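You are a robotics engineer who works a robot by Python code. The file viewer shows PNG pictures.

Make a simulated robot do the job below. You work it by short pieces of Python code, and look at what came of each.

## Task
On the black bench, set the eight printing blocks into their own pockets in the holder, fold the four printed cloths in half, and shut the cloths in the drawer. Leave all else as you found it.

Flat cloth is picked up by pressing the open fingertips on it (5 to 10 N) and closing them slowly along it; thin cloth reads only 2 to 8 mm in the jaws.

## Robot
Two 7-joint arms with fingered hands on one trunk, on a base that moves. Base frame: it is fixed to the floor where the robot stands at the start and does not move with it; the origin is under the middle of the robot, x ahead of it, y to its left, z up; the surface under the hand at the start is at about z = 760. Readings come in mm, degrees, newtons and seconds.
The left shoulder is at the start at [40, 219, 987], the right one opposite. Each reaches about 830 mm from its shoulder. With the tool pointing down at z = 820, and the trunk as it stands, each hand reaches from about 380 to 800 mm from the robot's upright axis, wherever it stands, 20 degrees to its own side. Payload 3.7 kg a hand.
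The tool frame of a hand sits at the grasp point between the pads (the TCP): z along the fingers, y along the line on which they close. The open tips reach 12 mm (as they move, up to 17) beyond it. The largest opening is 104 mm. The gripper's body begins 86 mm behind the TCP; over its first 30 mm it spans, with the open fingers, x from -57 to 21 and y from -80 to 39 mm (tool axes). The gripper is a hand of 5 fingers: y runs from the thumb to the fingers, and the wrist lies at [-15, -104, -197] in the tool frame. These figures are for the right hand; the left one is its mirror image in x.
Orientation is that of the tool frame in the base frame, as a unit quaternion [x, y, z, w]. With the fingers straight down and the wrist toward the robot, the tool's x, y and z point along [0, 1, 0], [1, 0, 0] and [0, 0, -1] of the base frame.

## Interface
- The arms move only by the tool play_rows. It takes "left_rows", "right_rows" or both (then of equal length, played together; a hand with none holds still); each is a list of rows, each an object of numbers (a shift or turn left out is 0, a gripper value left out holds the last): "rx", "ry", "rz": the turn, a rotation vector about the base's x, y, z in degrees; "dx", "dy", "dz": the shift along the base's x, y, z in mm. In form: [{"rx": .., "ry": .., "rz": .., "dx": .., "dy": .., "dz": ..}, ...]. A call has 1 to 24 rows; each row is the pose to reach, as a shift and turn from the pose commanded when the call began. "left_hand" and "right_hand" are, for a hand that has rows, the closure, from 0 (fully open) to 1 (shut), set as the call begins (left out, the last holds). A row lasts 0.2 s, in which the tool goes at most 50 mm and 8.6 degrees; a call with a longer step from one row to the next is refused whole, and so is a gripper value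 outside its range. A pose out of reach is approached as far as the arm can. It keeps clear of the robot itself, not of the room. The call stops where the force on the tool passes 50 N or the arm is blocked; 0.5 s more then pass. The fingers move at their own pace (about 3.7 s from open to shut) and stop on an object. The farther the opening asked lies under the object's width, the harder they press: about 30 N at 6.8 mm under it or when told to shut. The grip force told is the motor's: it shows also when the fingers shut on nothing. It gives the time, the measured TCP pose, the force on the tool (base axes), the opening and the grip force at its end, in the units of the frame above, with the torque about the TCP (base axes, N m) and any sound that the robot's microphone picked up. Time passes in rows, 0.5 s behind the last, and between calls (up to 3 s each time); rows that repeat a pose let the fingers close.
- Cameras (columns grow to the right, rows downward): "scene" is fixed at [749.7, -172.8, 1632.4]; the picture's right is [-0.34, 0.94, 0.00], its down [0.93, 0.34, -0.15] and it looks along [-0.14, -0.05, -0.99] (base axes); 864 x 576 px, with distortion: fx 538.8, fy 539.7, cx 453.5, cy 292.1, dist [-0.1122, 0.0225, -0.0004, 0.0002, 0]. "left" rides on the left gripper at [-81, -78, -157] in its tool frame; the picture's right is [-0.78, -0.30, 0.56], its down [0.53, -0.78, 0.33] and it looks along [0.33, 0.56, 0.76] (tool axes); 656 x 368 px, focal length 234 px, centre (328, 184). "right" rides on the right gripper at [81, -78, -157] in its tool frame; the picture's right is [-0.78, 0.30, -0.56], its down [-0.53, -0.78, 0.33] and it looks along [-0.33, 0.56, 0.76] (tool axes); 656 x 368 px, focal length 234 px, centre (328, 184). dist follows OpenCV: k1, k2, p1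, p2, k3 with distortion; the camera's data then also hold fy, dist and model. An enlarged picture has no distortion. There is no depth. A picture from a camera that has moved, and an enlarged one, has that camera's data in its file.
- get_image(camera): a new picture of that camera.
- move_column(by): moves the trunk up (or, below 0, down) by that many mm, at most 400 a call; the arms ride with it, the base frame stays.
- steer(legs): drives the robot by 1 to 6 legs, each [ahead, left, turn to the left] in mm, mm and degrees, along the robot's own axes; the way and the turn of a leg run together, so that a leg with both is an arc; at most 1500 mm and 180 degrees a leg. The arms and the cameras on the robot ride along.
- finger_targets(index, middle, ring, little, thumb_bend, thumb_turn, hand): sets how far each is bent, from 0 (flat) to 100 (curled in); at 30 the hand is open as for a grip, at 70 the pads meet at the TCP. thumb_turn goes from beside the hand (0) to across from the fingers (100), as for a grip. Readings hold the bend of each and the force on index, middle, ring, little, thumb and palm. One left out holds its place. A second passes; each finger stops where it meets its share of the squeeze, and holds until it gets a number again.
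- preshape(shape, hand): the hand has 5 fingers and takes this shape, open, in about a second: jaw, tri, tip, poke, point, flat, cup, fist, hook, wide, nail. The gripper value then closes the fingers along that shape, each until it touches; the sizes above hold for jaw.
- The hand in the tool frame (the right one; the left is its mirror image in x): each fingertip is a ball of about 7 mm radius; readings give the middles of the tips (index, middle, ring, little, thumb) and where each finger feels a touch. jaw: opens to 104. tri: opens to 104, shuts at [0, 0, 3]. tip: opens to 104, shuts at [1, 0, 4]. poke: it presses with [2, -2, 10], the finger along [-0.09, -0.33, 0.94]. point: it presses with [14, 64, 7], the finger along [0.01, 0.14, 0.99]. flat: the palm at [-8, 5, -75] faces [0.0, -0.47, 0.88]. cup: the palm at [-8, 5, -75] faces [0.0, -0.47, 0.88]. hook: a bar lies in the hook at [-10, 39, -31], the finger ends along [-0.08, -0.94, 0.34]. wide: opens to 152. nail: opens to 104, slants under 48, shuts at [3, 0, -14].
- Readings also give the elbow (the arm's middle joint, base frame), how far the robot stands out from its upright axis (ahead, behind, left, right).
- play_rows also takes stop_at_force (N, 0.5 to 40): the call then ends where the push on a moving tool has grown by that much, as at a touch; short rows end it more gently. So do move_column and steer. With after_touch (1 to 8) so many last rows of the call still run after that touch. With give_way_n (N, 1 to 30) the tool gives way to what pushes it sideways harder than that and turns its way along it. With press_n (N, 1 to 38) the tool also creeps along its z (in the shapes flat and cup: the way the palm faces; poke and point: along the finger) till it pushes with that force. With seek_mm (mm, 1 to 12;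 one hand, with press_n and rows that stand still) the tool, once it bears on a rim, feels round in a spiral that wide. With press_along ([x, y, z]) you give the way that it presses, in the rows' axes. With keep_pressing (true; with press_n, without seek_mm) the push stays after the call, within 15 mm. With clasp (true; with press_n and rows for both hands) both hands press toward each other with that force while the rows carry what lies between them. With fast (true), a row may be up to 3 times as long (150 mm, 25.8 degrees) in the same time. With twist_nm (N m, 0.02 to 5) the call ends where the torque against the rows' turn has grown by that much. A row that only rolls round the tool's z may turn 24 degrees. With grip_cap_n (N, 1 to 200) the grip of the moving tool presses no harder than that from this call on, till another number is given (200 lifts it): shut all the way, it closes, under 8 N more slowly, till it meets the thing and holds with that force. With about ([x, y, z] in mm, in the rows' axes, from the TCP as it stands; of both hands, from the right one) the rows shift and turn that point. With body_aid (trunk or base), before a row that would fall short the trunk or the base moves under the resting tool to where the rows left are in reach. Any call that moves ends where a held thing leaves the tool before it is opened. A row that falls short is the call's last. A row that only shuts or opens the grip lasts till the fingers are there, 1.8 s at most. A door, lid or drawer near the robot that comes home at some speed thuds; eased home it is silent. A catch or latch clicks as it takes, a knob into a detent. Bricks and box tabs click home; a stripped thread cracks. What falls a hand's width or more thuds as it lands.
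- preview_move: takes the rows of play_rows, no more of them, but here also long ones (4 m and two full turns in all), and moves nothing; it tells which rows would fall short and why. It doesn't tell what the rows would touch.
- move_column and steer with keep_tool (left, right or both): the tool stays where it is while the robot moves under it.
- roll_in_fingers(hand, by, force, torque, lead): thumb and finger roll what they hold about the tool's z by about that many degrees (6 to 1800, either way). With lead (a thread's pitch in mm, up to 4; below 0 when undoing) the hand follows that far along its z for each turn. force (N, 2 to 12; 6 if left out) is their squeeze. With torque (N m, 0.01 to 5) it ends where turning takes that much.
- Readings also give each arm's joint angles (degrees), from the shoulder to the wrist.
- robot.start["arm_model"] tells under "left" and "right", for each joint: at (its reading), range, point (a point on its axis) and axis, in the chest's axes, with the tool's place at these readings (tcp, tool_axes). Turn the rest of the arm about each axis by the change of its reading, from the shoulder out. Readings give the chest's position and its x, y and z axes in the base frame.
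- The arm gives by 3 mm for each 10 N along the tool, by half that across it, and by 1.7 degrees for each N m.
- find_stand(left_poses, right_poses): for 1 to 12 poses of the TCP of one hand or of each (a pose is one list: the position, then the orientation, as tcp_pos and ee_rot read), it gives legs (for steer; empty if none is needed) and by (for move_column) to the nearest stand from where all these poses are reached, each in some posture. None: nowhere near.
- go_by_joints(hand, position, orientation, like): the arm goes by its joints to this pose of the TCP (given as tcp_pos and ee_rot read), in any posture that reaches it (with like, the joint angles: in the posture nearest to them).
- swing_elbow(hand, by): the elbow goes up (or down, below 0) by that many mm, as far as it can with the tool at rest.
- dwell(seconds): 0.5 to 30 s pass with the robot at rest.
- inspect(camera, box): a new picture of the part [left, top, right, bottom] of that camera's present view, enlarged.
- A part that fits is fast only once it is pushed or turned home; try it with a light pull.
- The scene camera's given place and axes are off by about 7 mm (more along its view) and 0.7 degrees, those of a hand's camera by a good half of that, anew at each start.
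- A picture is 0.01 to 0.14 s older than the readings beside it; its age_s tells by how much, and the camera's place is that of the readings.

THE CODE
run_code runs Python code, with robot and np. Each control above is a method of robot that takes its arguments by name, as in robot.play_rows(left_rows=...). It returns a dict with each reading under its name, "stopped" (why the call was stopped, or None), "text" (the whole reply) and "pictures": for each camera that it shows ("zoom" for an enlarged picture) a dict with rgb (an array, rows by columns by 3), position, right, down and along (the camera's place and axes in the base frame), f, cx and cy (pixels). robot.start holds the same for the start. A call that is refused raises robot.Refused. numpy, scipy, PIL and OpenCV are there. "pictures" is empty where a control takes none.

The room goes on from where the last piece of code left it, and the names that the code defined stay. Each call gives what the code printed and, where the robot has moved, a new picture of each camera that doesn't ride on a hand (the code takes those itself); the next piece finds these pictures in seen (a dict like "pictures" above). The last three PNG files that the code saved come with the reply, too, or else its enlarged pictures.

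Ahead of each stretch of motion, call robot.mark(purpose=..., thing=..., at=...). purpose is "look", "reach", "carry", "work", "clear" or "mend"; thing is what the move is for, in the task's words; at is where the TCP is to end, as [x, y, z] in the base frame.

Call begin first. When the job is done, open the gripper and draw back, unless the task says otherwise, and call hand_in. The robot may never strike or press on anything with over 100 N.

Request:
begin()

```text
The code runs in /workdir/runs/start0.
clock: 0.0
left_tcp_pos: [514.5, -64.4, 982.4]
left_ee_rot: [0.706, 0.708, 0.002, 0.001]
left_wrist_force: [0.0, 0.0, 0.0]
left_wrist_torque: [0.0, 0.0, 0.0]
left_grip_width: 103.5
left_gripper_force: 0.0
left_shape: jaw
left_bend: [30.0, 30.0, 30.0, 30.0, 30.0, 97.0]
left_finger forces: [0.0, 0.1, 0.0, 0.0, 0.0, 0.0]
left_fingertips: [[-5.8, 57.9, 2.8], [10.4, 58.8, 4.0], [28.0, 60.6, 0.4], [43.0, 57.7, -18.4], [0.2, -58.8, 2.1]]
left_joint angles: [111.3, 4.9, -81.2, 79.7, -107.2, 94.3, -106.8]
left_elbow: [335.1, 225.9, 1104.9]
right_tcp_pos: [356.6, -415.0, 781.3]
right_ee_rot: [0.708, 0.706, 0.001, 0.002]
right_wrist_force: [0.0, 0.0, 0.0]
right_wrist_torque: [0.0, 0.0, 0.0]
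right_grip_width: 103.7
right_gripper_force: 0.1
right_shape: jaw
right_bend: [30.0, 30.0, 30.0, 30.0, 30.0, 97.0]
right_finger forces: [0.1, 0.0, 0.0, 0.0, 0.0, 0.1]
right_fingertips: [[5.5, 58.6, 2.7], [-10.9, 58.7, 3.9], [-28.2, 59.1, 0.3], [-42.0, 56.9, -18.8], [-0.4, -58.6, 1.8]]
right_joint angles: [1.2, 132.7, -35.3, 129.7, 53.6, -10.5, 70.9]
right_elbow: [52.0, -460.0, 1194.1]
trunk travel left (down, up): [-223.0, 248.0]
robot x, y, heading: [1.4, 1.7, -0.2]
stands out: [590.0, 430.0, 290.0, 530.0]
chest position: [0.7, -2.1, 986.2]
chest axes: [[1.0, 0.0, -0.0008], [0.0, 1.0, 0.002], [0.0008, -0.002, 1.0]]
at 0 s; pictures: scene
```

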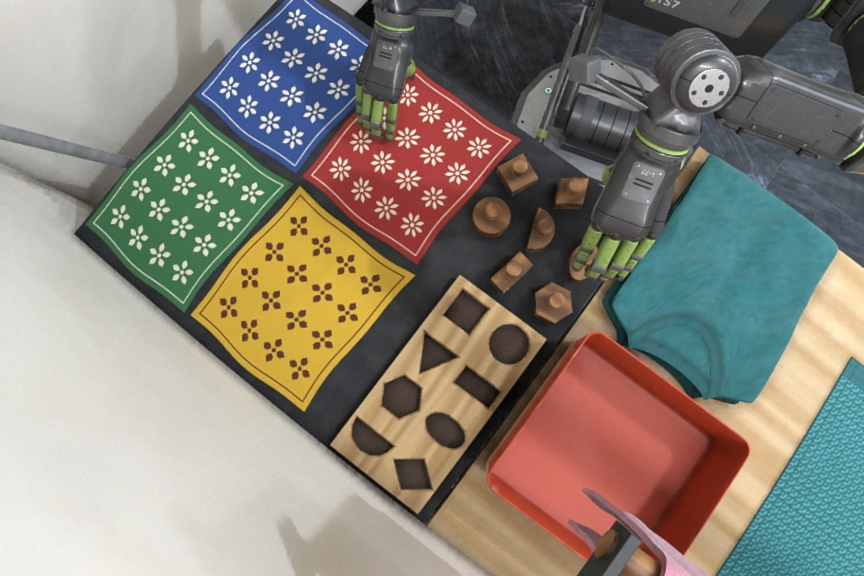

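```python
import numpy as np, cv2, json, time
from PIL import Image
print(robot.start.keys())
for k,v in robot.start.items():
    if k not in ('pictures','text'): print(k, v)
print({k:{kk:(vv if kk!='rgb' else vv.shape) for kk,vv in v.items()} for k,v in robot.start['pictures'].items()})
L=robot.get_image(camera='left'); R=robot.get_image(camera='right')
def save(name,rgb,s=1):
    im=Image.fromarray(np.asarray(rgb).astype(np.uint8))
    if s!=1: im=im.resize((int(im.width*s),int(im.height*s)),Image.LANCZOS)
    im.save(name)
save('l.png',L['pictures']['left']['rgb'],2); save('r.png',R['pictures']['right']['rgb'],2)
print({kk:(vv if kk!='rgb' else vv.shape) for kk,vv in L['pictures']['left'].items()})
```

```text
dict_keys(['stopped', 'text', 'clock', 'left_tcp_pos', 'left_ee_rot', 'left_wrist_force', 'left_wrist_torque', 'left_grip_width', 'left_gripper_force', 'left_shape', 'left_bend', 'left_finger forces', 'left_fingertips', 'left_joint angles', 'left_elbow', 'right_tcp_pos', 'right_ee_rot', 'right_wrist_force', 'right_wrist_torque', 'right_grip_width', 'right_gripper_force', 'right_shape', 'right_bend', 'right_finger forces', 'right_fingertips', 'right_joint angles', 'right_elbow', 'trunk travel left (down, up)', 'robot x, y, heading', 'stands out', 'chest position', 'chest axes', 'pictures', 'arm_model'])
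stopped None
clock 0.0
left_tcp_pos [514.5, -64.4, 982.4]
left_ee_rot [0.706, 0.708, 0.002, 0.001]
left_wrist_force [0.0, 0.0, 0.0]
left_wrist_torque [0.0, 0.0, 0.0]
left_grip_width 103.5
left_gripper_force 0.0
left_shape jaw
left_bend [30.0, 30.0, 30.0, 30.0, 30.0, 97.0]
left_finger forces [0.0, 0.1, 0.0, 0.0, 0.0, 0.0]
left_fingertips [[-5.8, 57.9, 2.8], [10.4, 58.8, 4.0], [28.0, 60.6, 0.4], [43.0, 57.7, -18.4], [0.2, -58.8, 2.1]]
left_joint angles [111.3, 4.9, -81.2, 79.7, -107.2, 94.3, -106.8]
left_elbow [335.1, 225.9, 1104.9]
right_tcp_pos [356.6, -415.0, 781.3]
right_ee_rot [0.708, 0.706, 0.001, 0.002]
right_wrist_force [0.0, 0.0, 0.0]
right_wrist_torque [0.0, 0.0, 0.0]
right_grip_width 103.7
right_gripper_force 0.1
right_shape jaw
right_bend [30.0, 30.0, 30.0, 30.0, 30.0, 97.0]
right_finger forces [0.1, 0.0, 0.0, 0.0, 0.0, 0.1]
right_fingertips [[5.5, 58.6, 2.7], [-10.9, 58.7, 3.9], [-28.2, 59.1, 0.3], [-42.0, 56.9, -18.8], [-0.4, -58.6, 1.8]]
right_joint angles [1.2, 132.7, -35.3, 129.7, 53.6, -10.5, 70.9]
right_elbow [52.0, -460.0, 1194.1]
trunk travel left (down, up) [-223.0, 248.0]
robot x, y, heading [1.4, 1.7, -0.2]
stands out [590.0, 430.0, 290.0, 530.0]
chest position [0.7, -2.1, 986.2]
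chest axes [[1.0, 0.0, -0.0008], [0.0, 1.0, 0.002], [0.0008, -0.002, 1.0]]
arm_model {'left': {'at': [111.28, 4.86, -81.16, 79.73, -107.16, 94.33, -106.83], 'range': [[-66.0, 170.0], [-23.0, 147.0], [-147.0, 147.0], [2.0, 144.0], [-164.0, 164.0], [-115.0, 115.0], [-172.0, 172.0]], 'point': [[39.2, 152.6, 0.3], [39.2, 221.1, 0.2], [127.6, 229.3, 34.6], [334.1, 228.6, 118.5], [369.9, 144.4, 147.3], [407.1, -45.3, 194.5], [440.5, -45.3, 150.8]], 'axis': [[0.0, -1.0, 0.002], [-0.3636, 0.0019, 0.9316], [-0.9282, -0.0855, -0.3621], [0.3714, -0.155, -0.9155], [-0.1873, 0.9532, -0.2373], [0.7594, 0.2937, 0.5806], [-0.6072, -0.0007, 0.7945]], 'slides': [False, False, False, False, False, False, False], 'tcp': [513.0, -60.3, -2.0], 'tool_axes': [[-0.004, 1.0, -0.0021], [1.0, 0.004, 0.0068], [0.0068, -0.0021, -1.0]]}, 'right': {'at': [1.15, 132.71, -35.34, 129.71, 53.58, -10.53, 70.93], 'range': [[-66.0, 170.0], [-23.0, 147.0], [-147.0, 147.0], [2.0, 144.0], [-164.0, 164.0], [-115.0, 115.0], [-172.0, 172.0]], 'point': [[39.2, -148.6, 0.9], [39.2, -217.2, 1.1], [37.9, -286.9, 65.7], [51.2, -457.6, 208.5], [121.8, -458.4, 143.7], [249.9, -425.3, -5.1], [283.2, -425.7, -48.9]], 'axis': [[0.0, -1.0, 0.002], [-0.9998, 0.0, -0.0209], [-0.0142, -0.7334, 0.6797], [0.5658, 0.5546, 0.6102], [0.6433, 0.1661, -0.7474], [0.751, -0.3269, 0.5737], [0.6052, -0.0067, -0.796]], 'slides': [False, False, False, False, False, False, False], 'tcp': [355.3, -411.8, -202.0], 'tool_axes': [[0.0042, 1.0, -0.0052], [1.0, -0.0041, 0.0043], [0.0043, -0.0053, -1.0]]}}
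{'scene': {'position': array([ 749.7, -172.8, 1632.4]), 'right': array([-0.3434,  0.9392,  0.    ]), 'down': array([ 0.9283,  0.3394, -0.1517]), 'along': array([-0.1425, -0.0521, -0.9884]), 'f': 538.8, 'cx': 453.5, 'cy': 292.1, 'fy': 539.7, 'dist': array([-0.1122,  0.0225, -0.0004,  0.0002,  0.    ]), 'model': 'radial', 'age_s': 0.124, 'rgb': (576, 864, 3)}, 'right': {'position': array([ 278. , -333.2,  937.7]), 'right': array([ 0.2921, -0.7763,  0.5585]), 'down': array([-0.7778, -0.5326, -0.3335]), 'along': array([ 0.5565, -0.337 , -0.7595]), 'f': 233.8, 'cx': 328.0, 'cy': 184.0, 'age_s': 0.131, 'rgb': (368, 656, 3)}, 'left': {'position': array([ 435.8, -145.7, 1138.8]), 'right': array([-0.2896, -0.7765, -0.5596]), 'down': array([-0.7777,  0.5318, -0.3354]), 'along': array([ 0.558 ,  0.3381, -0.7579]), 'f': 233.8, 'cx': 328.0, 'cy': 184.0, 'age_s': 0.13, 'rgb': (368, 656, 3)}}
{'position': array([ 435.8, -145.7, 1138.8]), 'right': array([-0.2896, -0.7765, -0.5596]), 'down': array([-0.7777,  0.5318, -0.3354]), 'along': array([ 0.558 ,  0.3381, -0.7579]), 'f': 233.8, 'cx': 328.0, 'cy': 184.0, 'age_s': 0.13, 'rgb': (368, 656, 3)}
at 0 s; pictures: l.png, r.png
```

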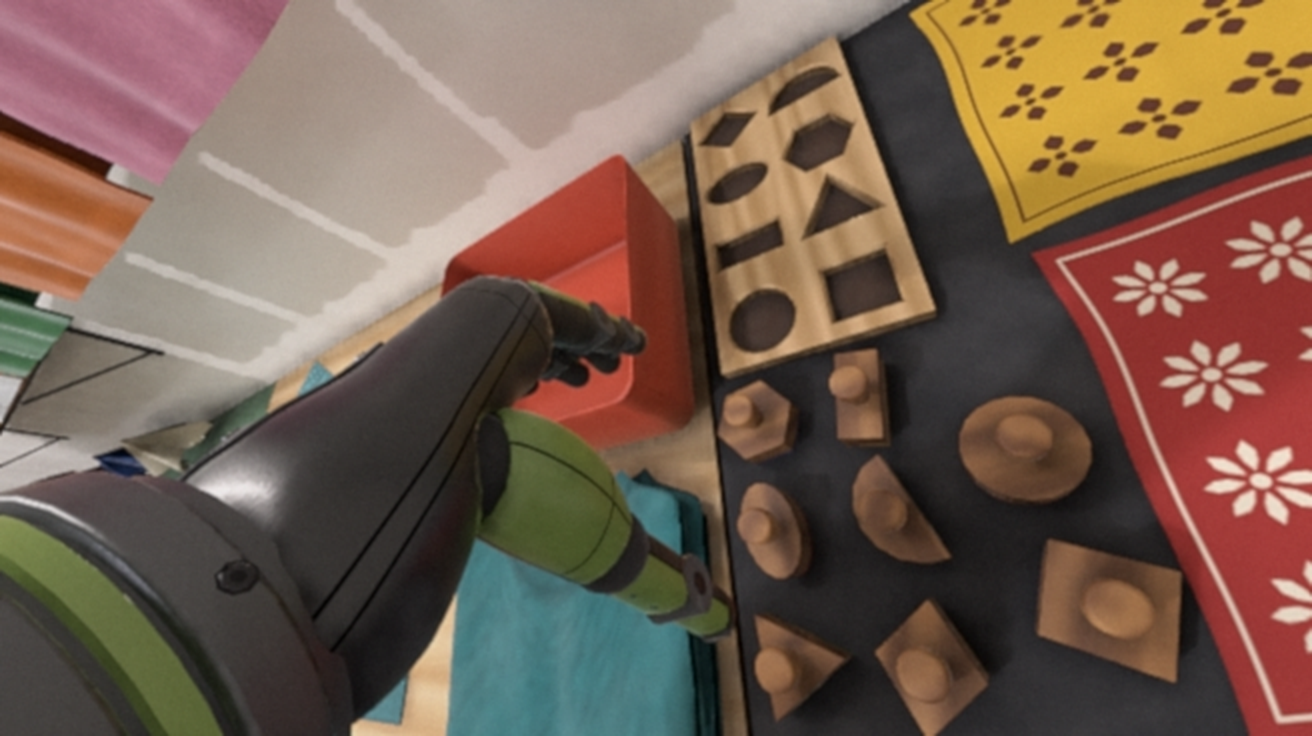

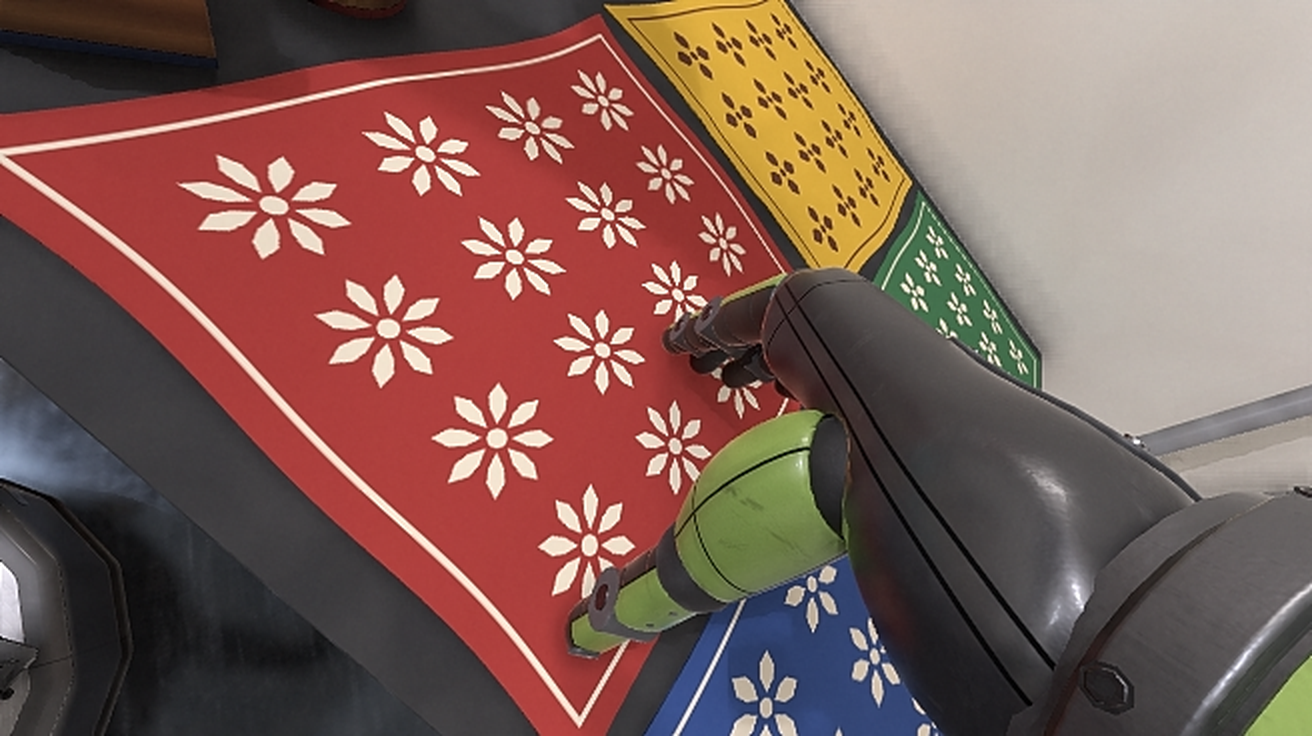

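```python
from scipy.spatial.transform import Rotation as Rot
def camR(c): return np.array([c['right'],c['down'],c['along']],float)
def proj(c,P):
    P=np.asarray(P,float); sh=P.shape[:-1]; P=P.reshape(-1,3)
    q=(P-np.asarray(c['position']))@camR(c).T
    x=q[:,0]/q[:,2]; y=q[:,1]/q[:,2]
    if 'dist' in c and c['dist'] is not None:
        k1,k2,p1,p2,k3=c['dist']; r2=x*x+y*y; k=1+k1*r2+k2*r2**2+k3*r2**3
        x,y=x*k+2*p1*x*y+p2*(r2+2*x*x), y*k+p1*(r2+2*y*y)+2*p2*x*y
    u=c['f']*x+c['cx']; v=c.get('fy',c['f'])*y+c['cy']
    u[q[:,2]<=1]=-1e4
    return np.stack([u,v],-1).reshape(sh+(2,))
def ray(c,uv):
    uv=np.asarray(uv,float).reshape(-1,2)
    x=(uv[:,0]-c['cx'])/c['f']; y=(uv[:,1]-c['cy'])/c.get('fy',c['f'])
    if 'dist' in c and c['dist'] is not None:
        k1,k2,p1,p2,k3=c['dist']; x0,y0=x.copy(),y.copy()
        for i in range(20):
            r2=x*x+y*y; k=1+k1*r2+k2*r2**2+k3*r2**3
            x=(x0-2*p1*x*y-p2*(r2+2*x*x))/k; y=(y0-p1*(r2+2*y*y)-2*p2*x*y)/k
    d=np.stack([x,y,np.ones_like(x)],-1)@camR(c)
    return d/np.linalg.norm(d,axis=1,keepdims=True)
def onz(c,uv,z):
    d=ray(c,uv); p=np.asarray(c['position'],float)
    return p+d*((z-p[2])/d[:,2])[:,None]
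def ortho(c,x0,x1,y0,y1,z,s=1.0,grid=50,draw=True):
    # picture up = +x, left = +y
    xs=x1-np.arange(int((x1-x0)*s))/s; ys=y1-np.arange(int((y1-y0)*s))/s
    X,Y=np.meshgrid(xs,ys,indexing='ij')
    uv=proj(c,np.stack([X,Y,np.full_like(X,z)],-1)).astype(np.float32)
    im=cv2.remap(np.ascontiguousarray(c['rgb']).astype(np.uint8),uv[...,0],uv[...,1],cv2.INTER_CUBIC)
    if draw:
        ov=im.copy()
        for x in range(int(np.ceil(x0/grid)*grid),int(x1),grid):
            r=int(round((x1-x)*s)); cv2.line(ov,(0,r),(im.shape[1],r),(0,255,255),1)
        for y in range(int(np.ceil(y0/grid)*grid),int(y1),grid):
            r=int(round((y1-y)*s)); cv2.line(ov,(r,0),(r,im.shape[0]),(0,255,255),1)
        im=cv2.addWeighted(im,0.75,ov,0.25,0)
        for x in range(int(np.ceil(x0/grid)*grid),int(x1),grid):
            r=int(round((x1-x)*s)); cv2.putText(im,str(x),(2,r-2),0,0.4,(255,0,255),1)
        for y in range(int(np.ceil(y0/grid)*grid),int(y1),grid):
            r=int(round((y1-y)*s)); cv2.putText(im,str(y),(r+2,12),0,0.4,(255,0,255),1)
    return im
S0=robot.start['pictures']['scene']
save('o.png',ortho(S0,100,1000,-900,400,760,1.1))
z1=robot.inspect(camera='scene',box=[440,120,640,340])
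c=z1['pictures']['zoom']; print({k:(v if k!='rgb' else v.shape) for k,v in c.items()})
save('z1.png',c['rgb'])
z2=robot.inspect(camera='scene',box=[320,0,620,200])
save('z2.png',z2['pictures']['zoom']['rgb'])
```

```text
{'position': array([ 749.7, -172.8, 1632.4]), 'right': array([-0.3434,  0.9392,  0.    ]), 'down': array([ 0.9283,  0.3394, -0.1517]), 'along': array([-0.1425, -0.0521, -0.9884]), 'f': 1381.1, 'cx': 204.5, 'cy': 451.3, 'age_s': 0.124, 'rgb': (576, 864, 3)}
at 0 s; pictures: o.png, z1.png, z2.png
```

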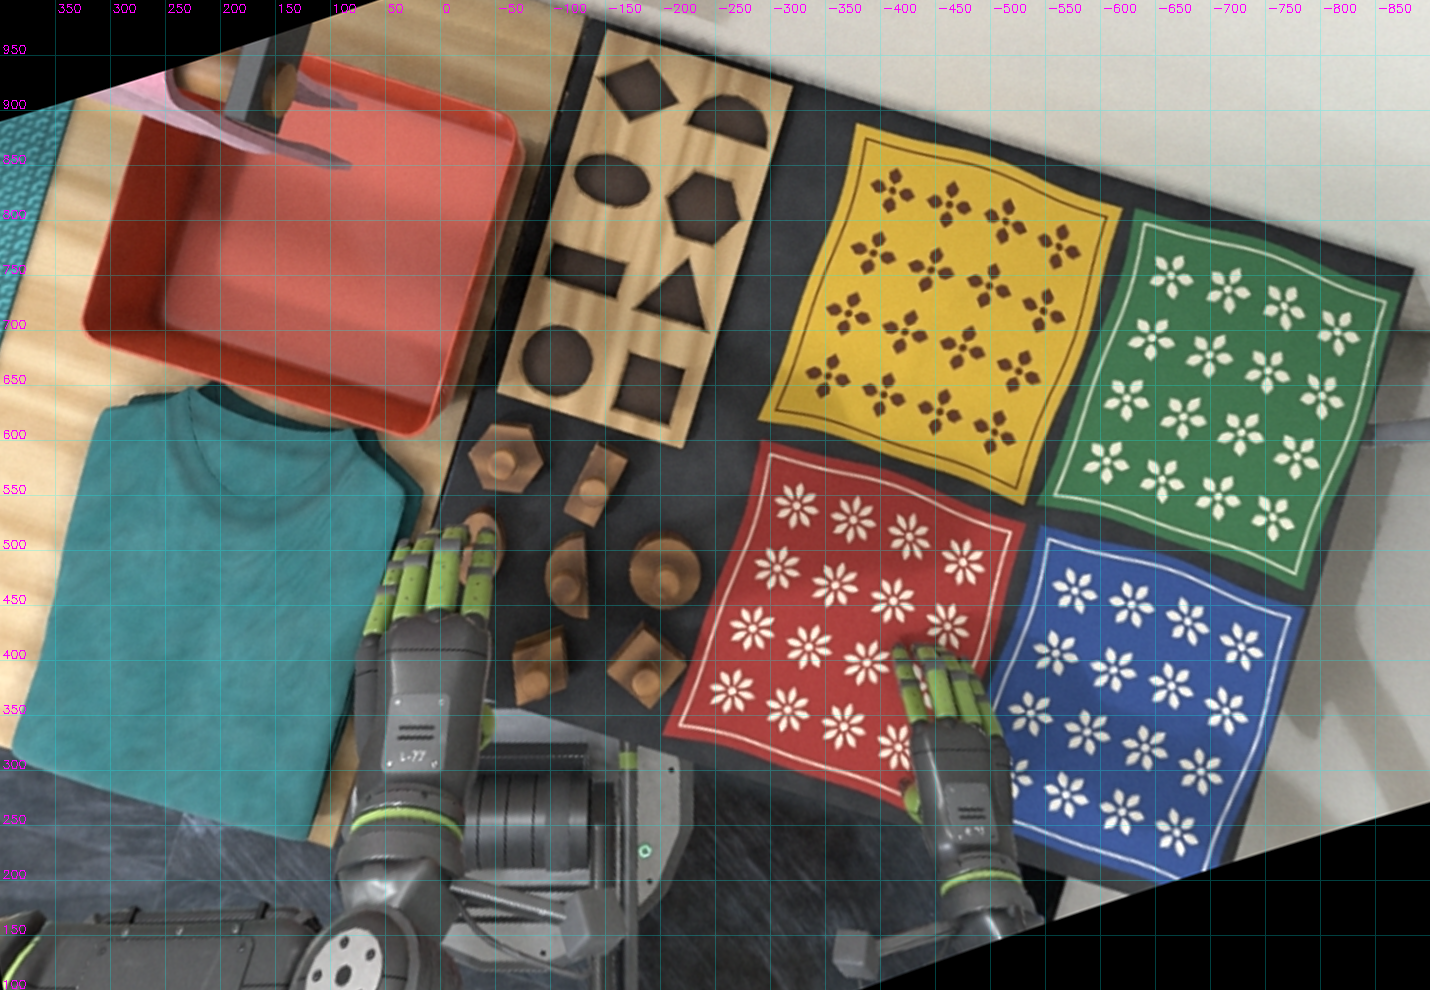

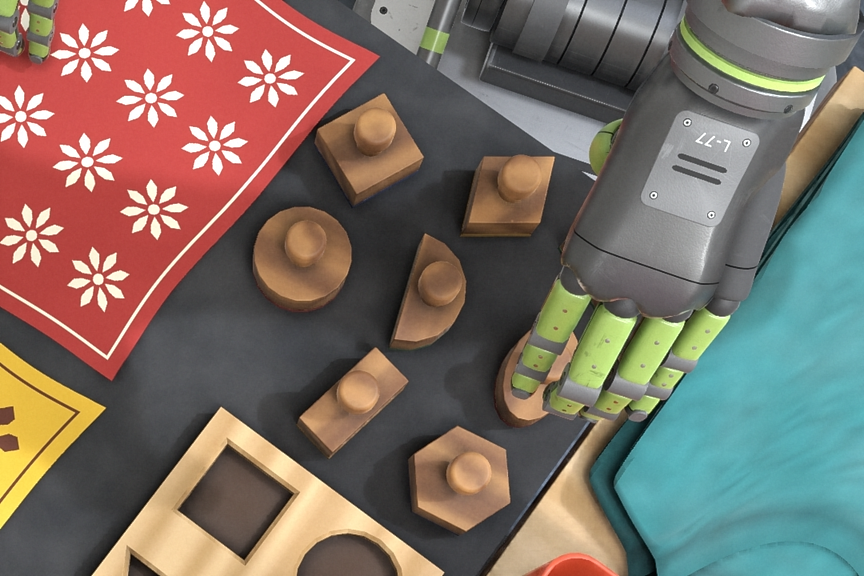

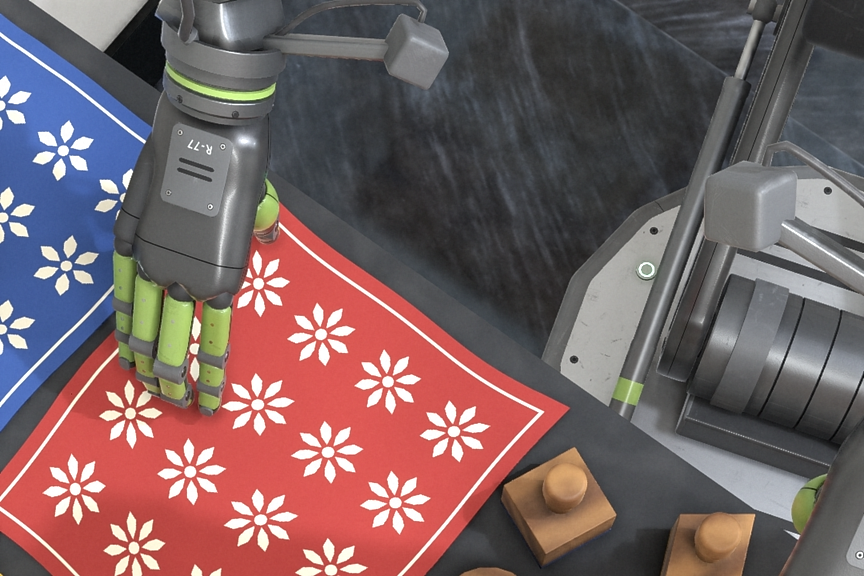

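```python
def zoom(cam,box):
    return robot.inspect(camera=cam,box=[int(b) for b in box])['pictures']['zoom']
ZL1=zoom('left',[350,165,610,368]); save('a.png',ZL1['rgb'],1.5)
ZL2=zoom('left',[320,10,500,195]); save('b.png',ZL2['rgb'],1.5)
ZS1=zoom('scene',[320,265,560,520]); save('c.png',ZS1['rgb'],1.5)
for c in (ZL1,ZL2,ZS1): print({k:(v if k!='rgb' else v.shape) for k,v in c.items()})
L0=L['pictures']['left']; R0=R['pictures']['right']
```

```text
{'position': array([ 435.8, -145.7, 1138.8]), 'right': array([-0.2896, -0.7765, -0.5596]), 'down': array([-0.7777,  0.5318, -0.3354]), 'along': array([ 0.558 ,  0.3381, -0.7579]), 'f': 423.7, 'cx': 61.4, 'cy': 34.4, 'age_s': 0.13, 'rgb': (368, 656, 3)}
{'position': array([ 435.8, -145.7, 1138.8]), 'right': array([-0.2896, -0.7765, -0.5596]), 'down': array([-0.7777,  0.5318, -0.3354]), 'along': array([ 0.558 ,  0.3381, -0.7579]), 'f': 465.0, 'cx': 164.9, 'cy': 346.1, 'age_s': 0.13, 'rgb': (368, 656, 3)}
{'position': array([ 749.7, -172.8, 1632.4]), 'right': array([-0.3434,  0.9392,  0.    ]), 'down': array([ 0.9283,  0.3394, -0.1517]), 'along': array([-0.1425, -0.0521, -0.9884]), 'f': 1187.9, 'cx': 462.9, 'cy': 60.0, 'age_s': 0.124, 'rgb': (576, 864, 3)}
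at 0 s; pictures: a.png, b.png, c.png
```

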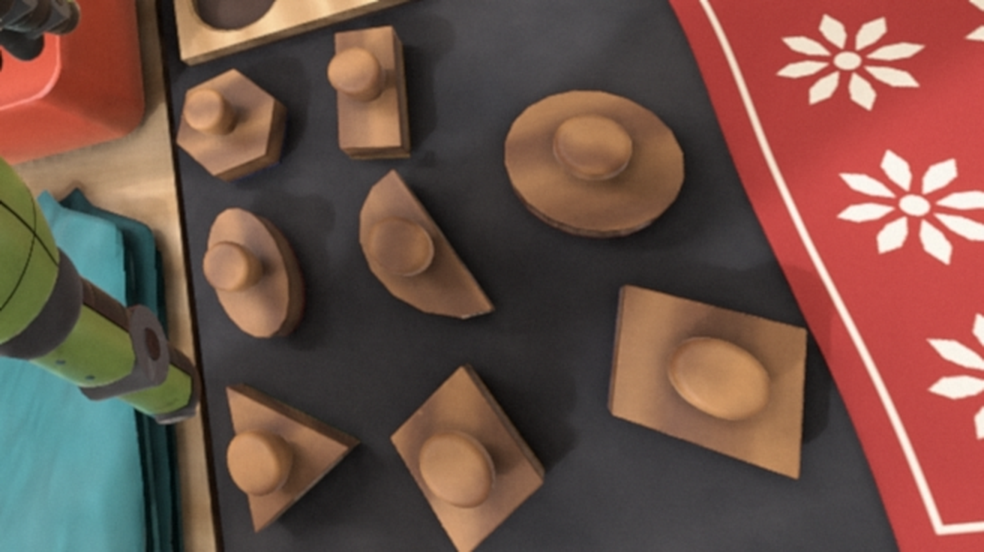

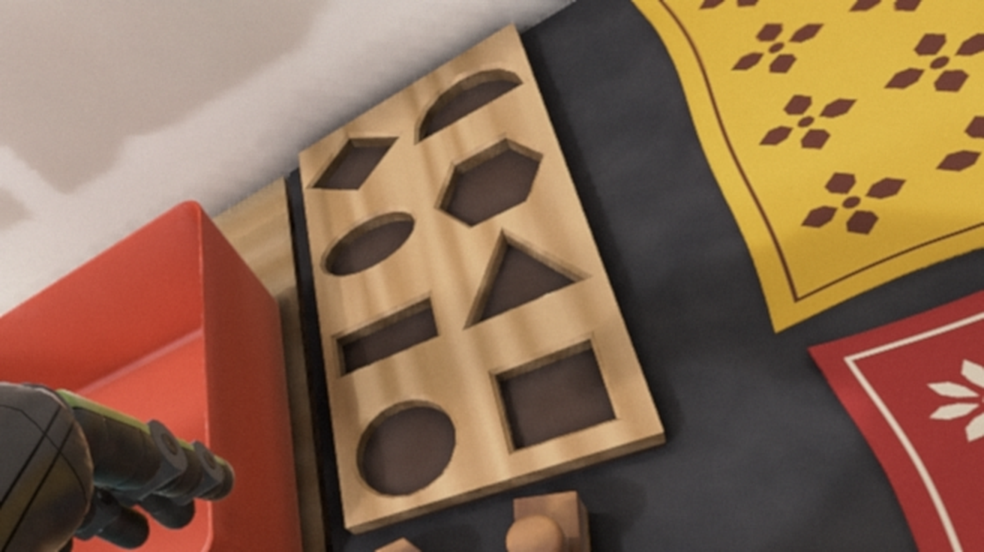

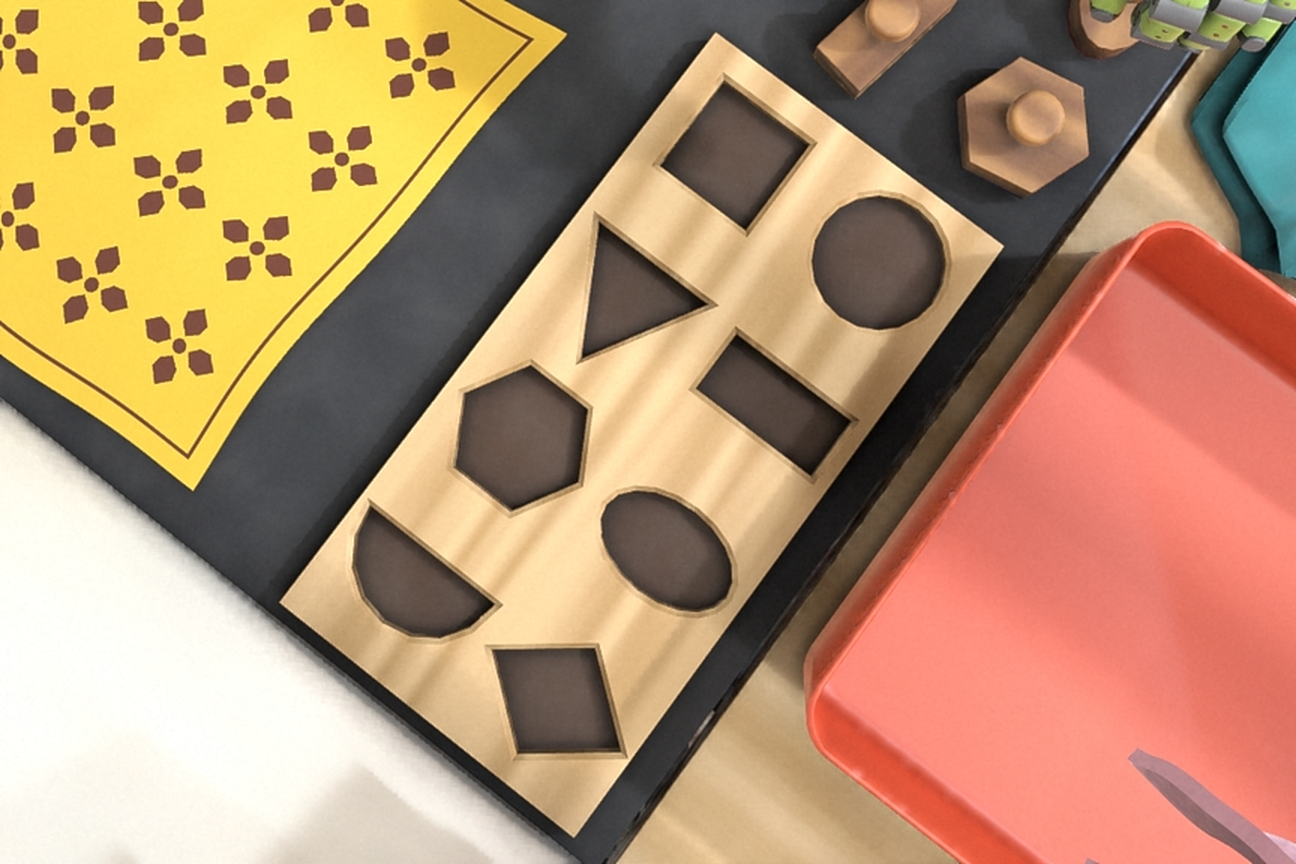

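```python
def hires(cam,box=None,k=4):
    """mosaic of enlarged pictures -> one undistorted pinhole picture with k times the focal length"""
    W,H=(864,576) if cam=='scene' else (656,368)
    if box is None: box=[0,0,W,H]
    tw,th=W/k,H/k
    nx=max(1,int(np.ceil((box[2]-box[0]-tw)/(tw*0.85)))+1); ny=max(1,int(np.ceil((box[3]-box[1]-th)/(th*0.85)))+1)
    tiles=[]
    for i in range(nx):
        for j in range(ny):
            l=box[0]+(box[2]-box[0]-tw)*(i/(nx-1) if nx>1 else .5); t=box[1]+(box[3]-box[1]-th)*(j/(ny-1) if ny>1 else .5)
            l=min(max(l,0),W-tw); t=min(max(t,0),H-th)
            tiles.append(zoom(cam,[l,t,l+tw,t+th]))
    f=(538.8 if cam=='scene' else 233.8)*k
    ext=np.array([[(-c['cx'])/c['f'],(-c['cy'])/c['f'],(W-c['cx'])/c['f'],(H-c['cy'])/c['f']] for c in tiles])
    x0,y0,x1,y1=ext[:,0].min(),ext[:,1].min(),ext[:,2].max(),ext[:,3].max()
    w,h=int((x1-x0)*f),int((y1-y0)*f); cx,cy=-x0*f,-y0*f
    acc=np.zeros((h,w,3),np.float32); wt=np.zeros((h,w),np.float32)
    wx=np.minimum(np.arange(W),np.arange(W)[::-1]); wy=np.minimum(np.arange(H),np.arange(H)[::-1])
    wm=(np.minimum.outer(wy,wx)).clip(0,40).astype(np.float32)+1e-3
    for c in tiles:
        s=f/c['f']
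        # pixel centres at +0.5
        M=np.array([[s,0,cx-s*c['cx']+0.5*s-0.5],[0,s,cy-s*c['cy']+0.5*s-0.5]])
        a=cv2.warpAffine(c['rgb'].astype(np.float32),M,(w,h),flags=cv2.INTER_CUBIC,borderMode=cv2.BORDER_REPLICATE); m=cv2.warpAffine(wm,M,(w,h))
        acc+=a*m[...,None]; wt+=m
    out=dict(tiles[0]); out.update(f=f,cx=cx-0.5,cy=cy-0.5,rgb=(acc/np.maximum(wt,1e-6)[...,None]).clip(0,255).astype(np.uint8))
    return out
t=time.time()
HS0=hires('scene',[60,0,660,540],4)
HL0=hires('left',[300,0,656,368],4)
HR0=hires('right',[0,0,656,368],2)
print(time.time()-t,HS0['rgb'].shape,HL0['rgb'].shape)
save('a.png',ortho(HS0,330,630,-260,40,780,4,grid=20))
save('b.png',ortho(HL0,330,630,-260,40,780,4,grid=20))
save('c.png',ortho(HS0,570,990,-340,-30,775,3,grid=20))
```

```text
23.176329612731934 (2361, 2620, 3) (1472, 1424, 3)
at 0 s; pictures: a.png, b.png, c.png
```

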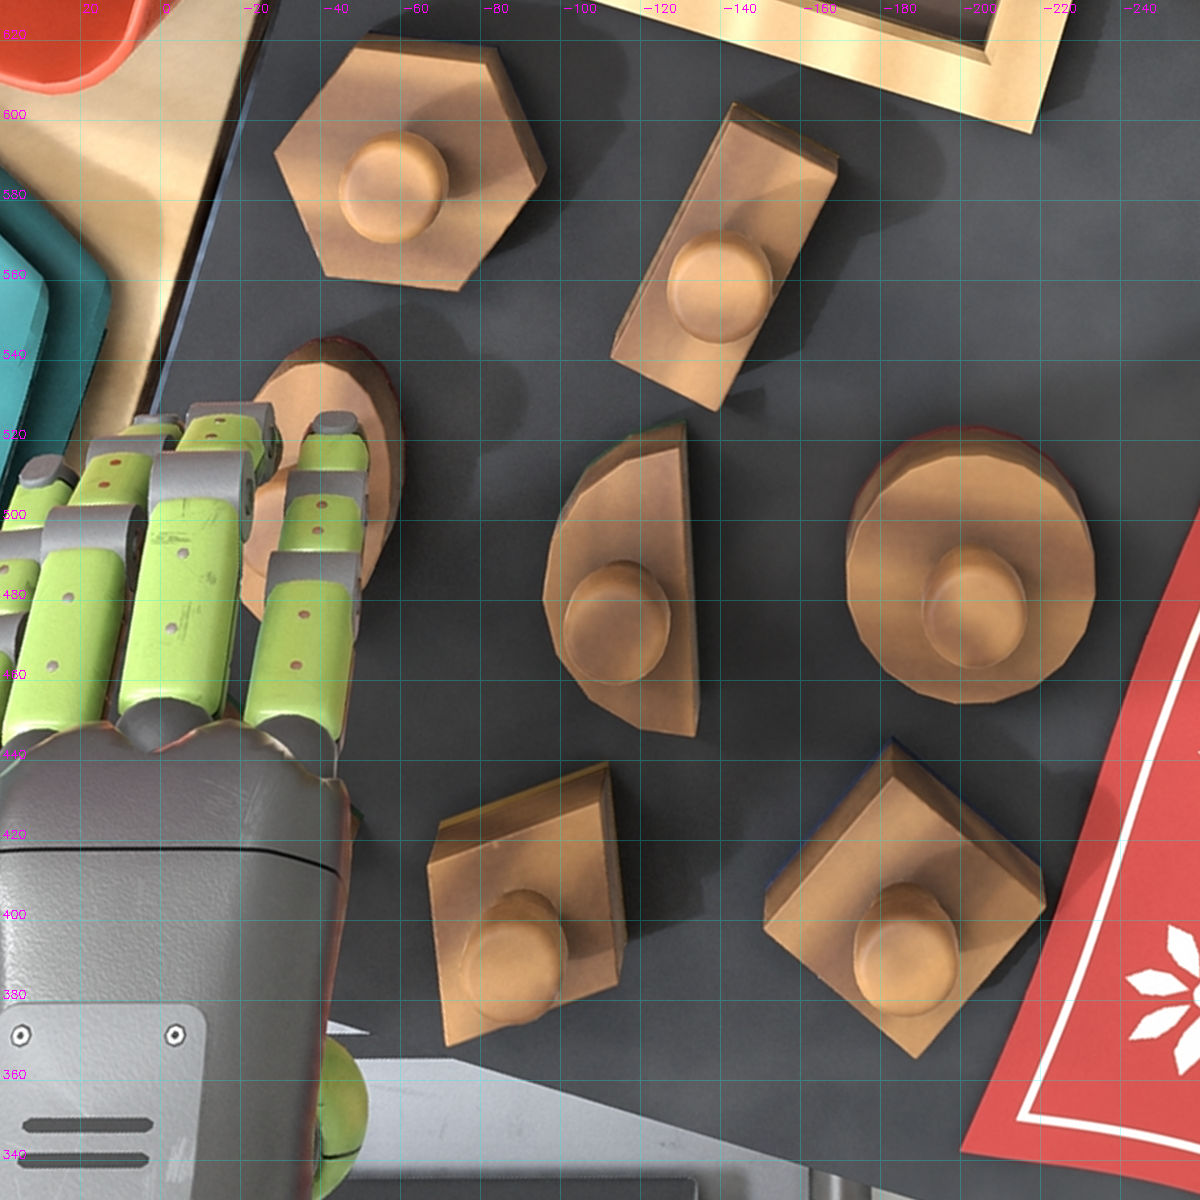

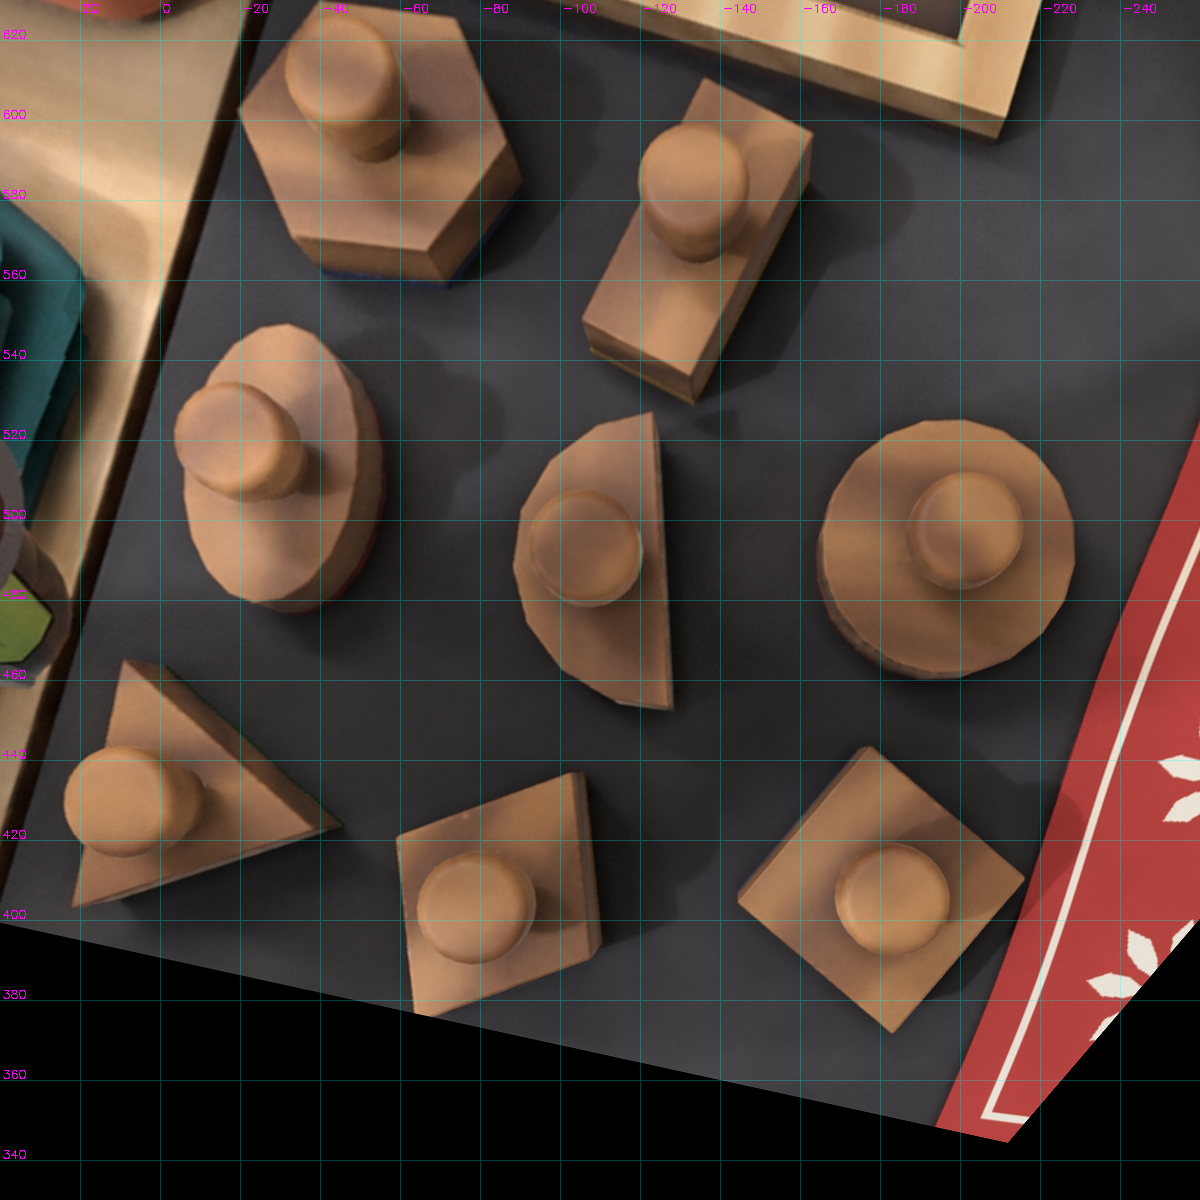

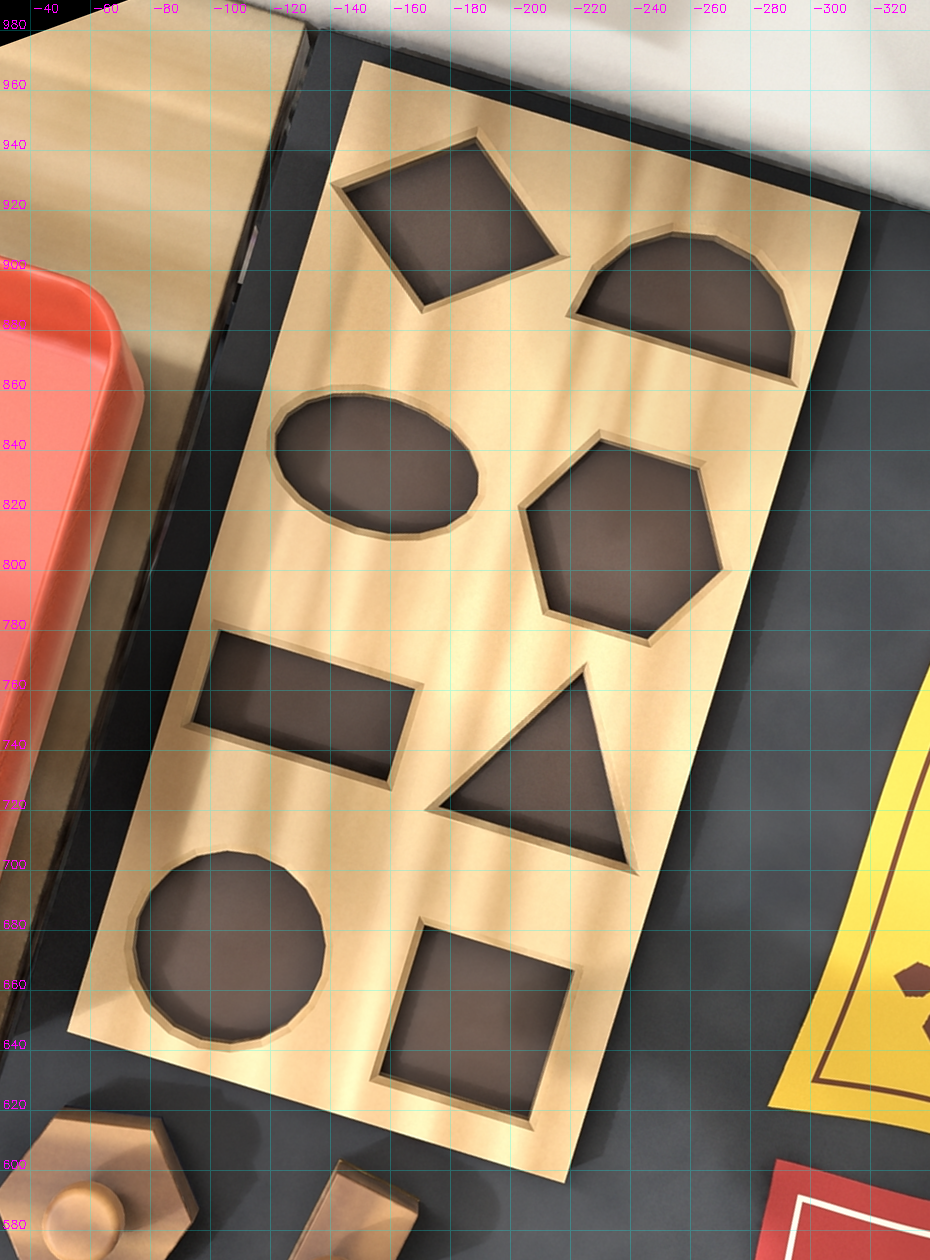

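```python
HL0f=hires('left',[300,0,656,368],3)
a=ortho(HS0,180,920,-900,-180,761,1.0); b=ortho(HL0,180,920,-900,-180,761,1.0); c=ortho(HR0,180,920,-900,-180,761,1.0)
save('a.png',np.hstack([a,c]))
save('b.png',HR0['rgb'])
z=zoom('scene',[490,0,790,200]); save('c.png',z['rgb'],1.4)
```

```text
at 0 s; pictures: a.png, b.png, c.png
```

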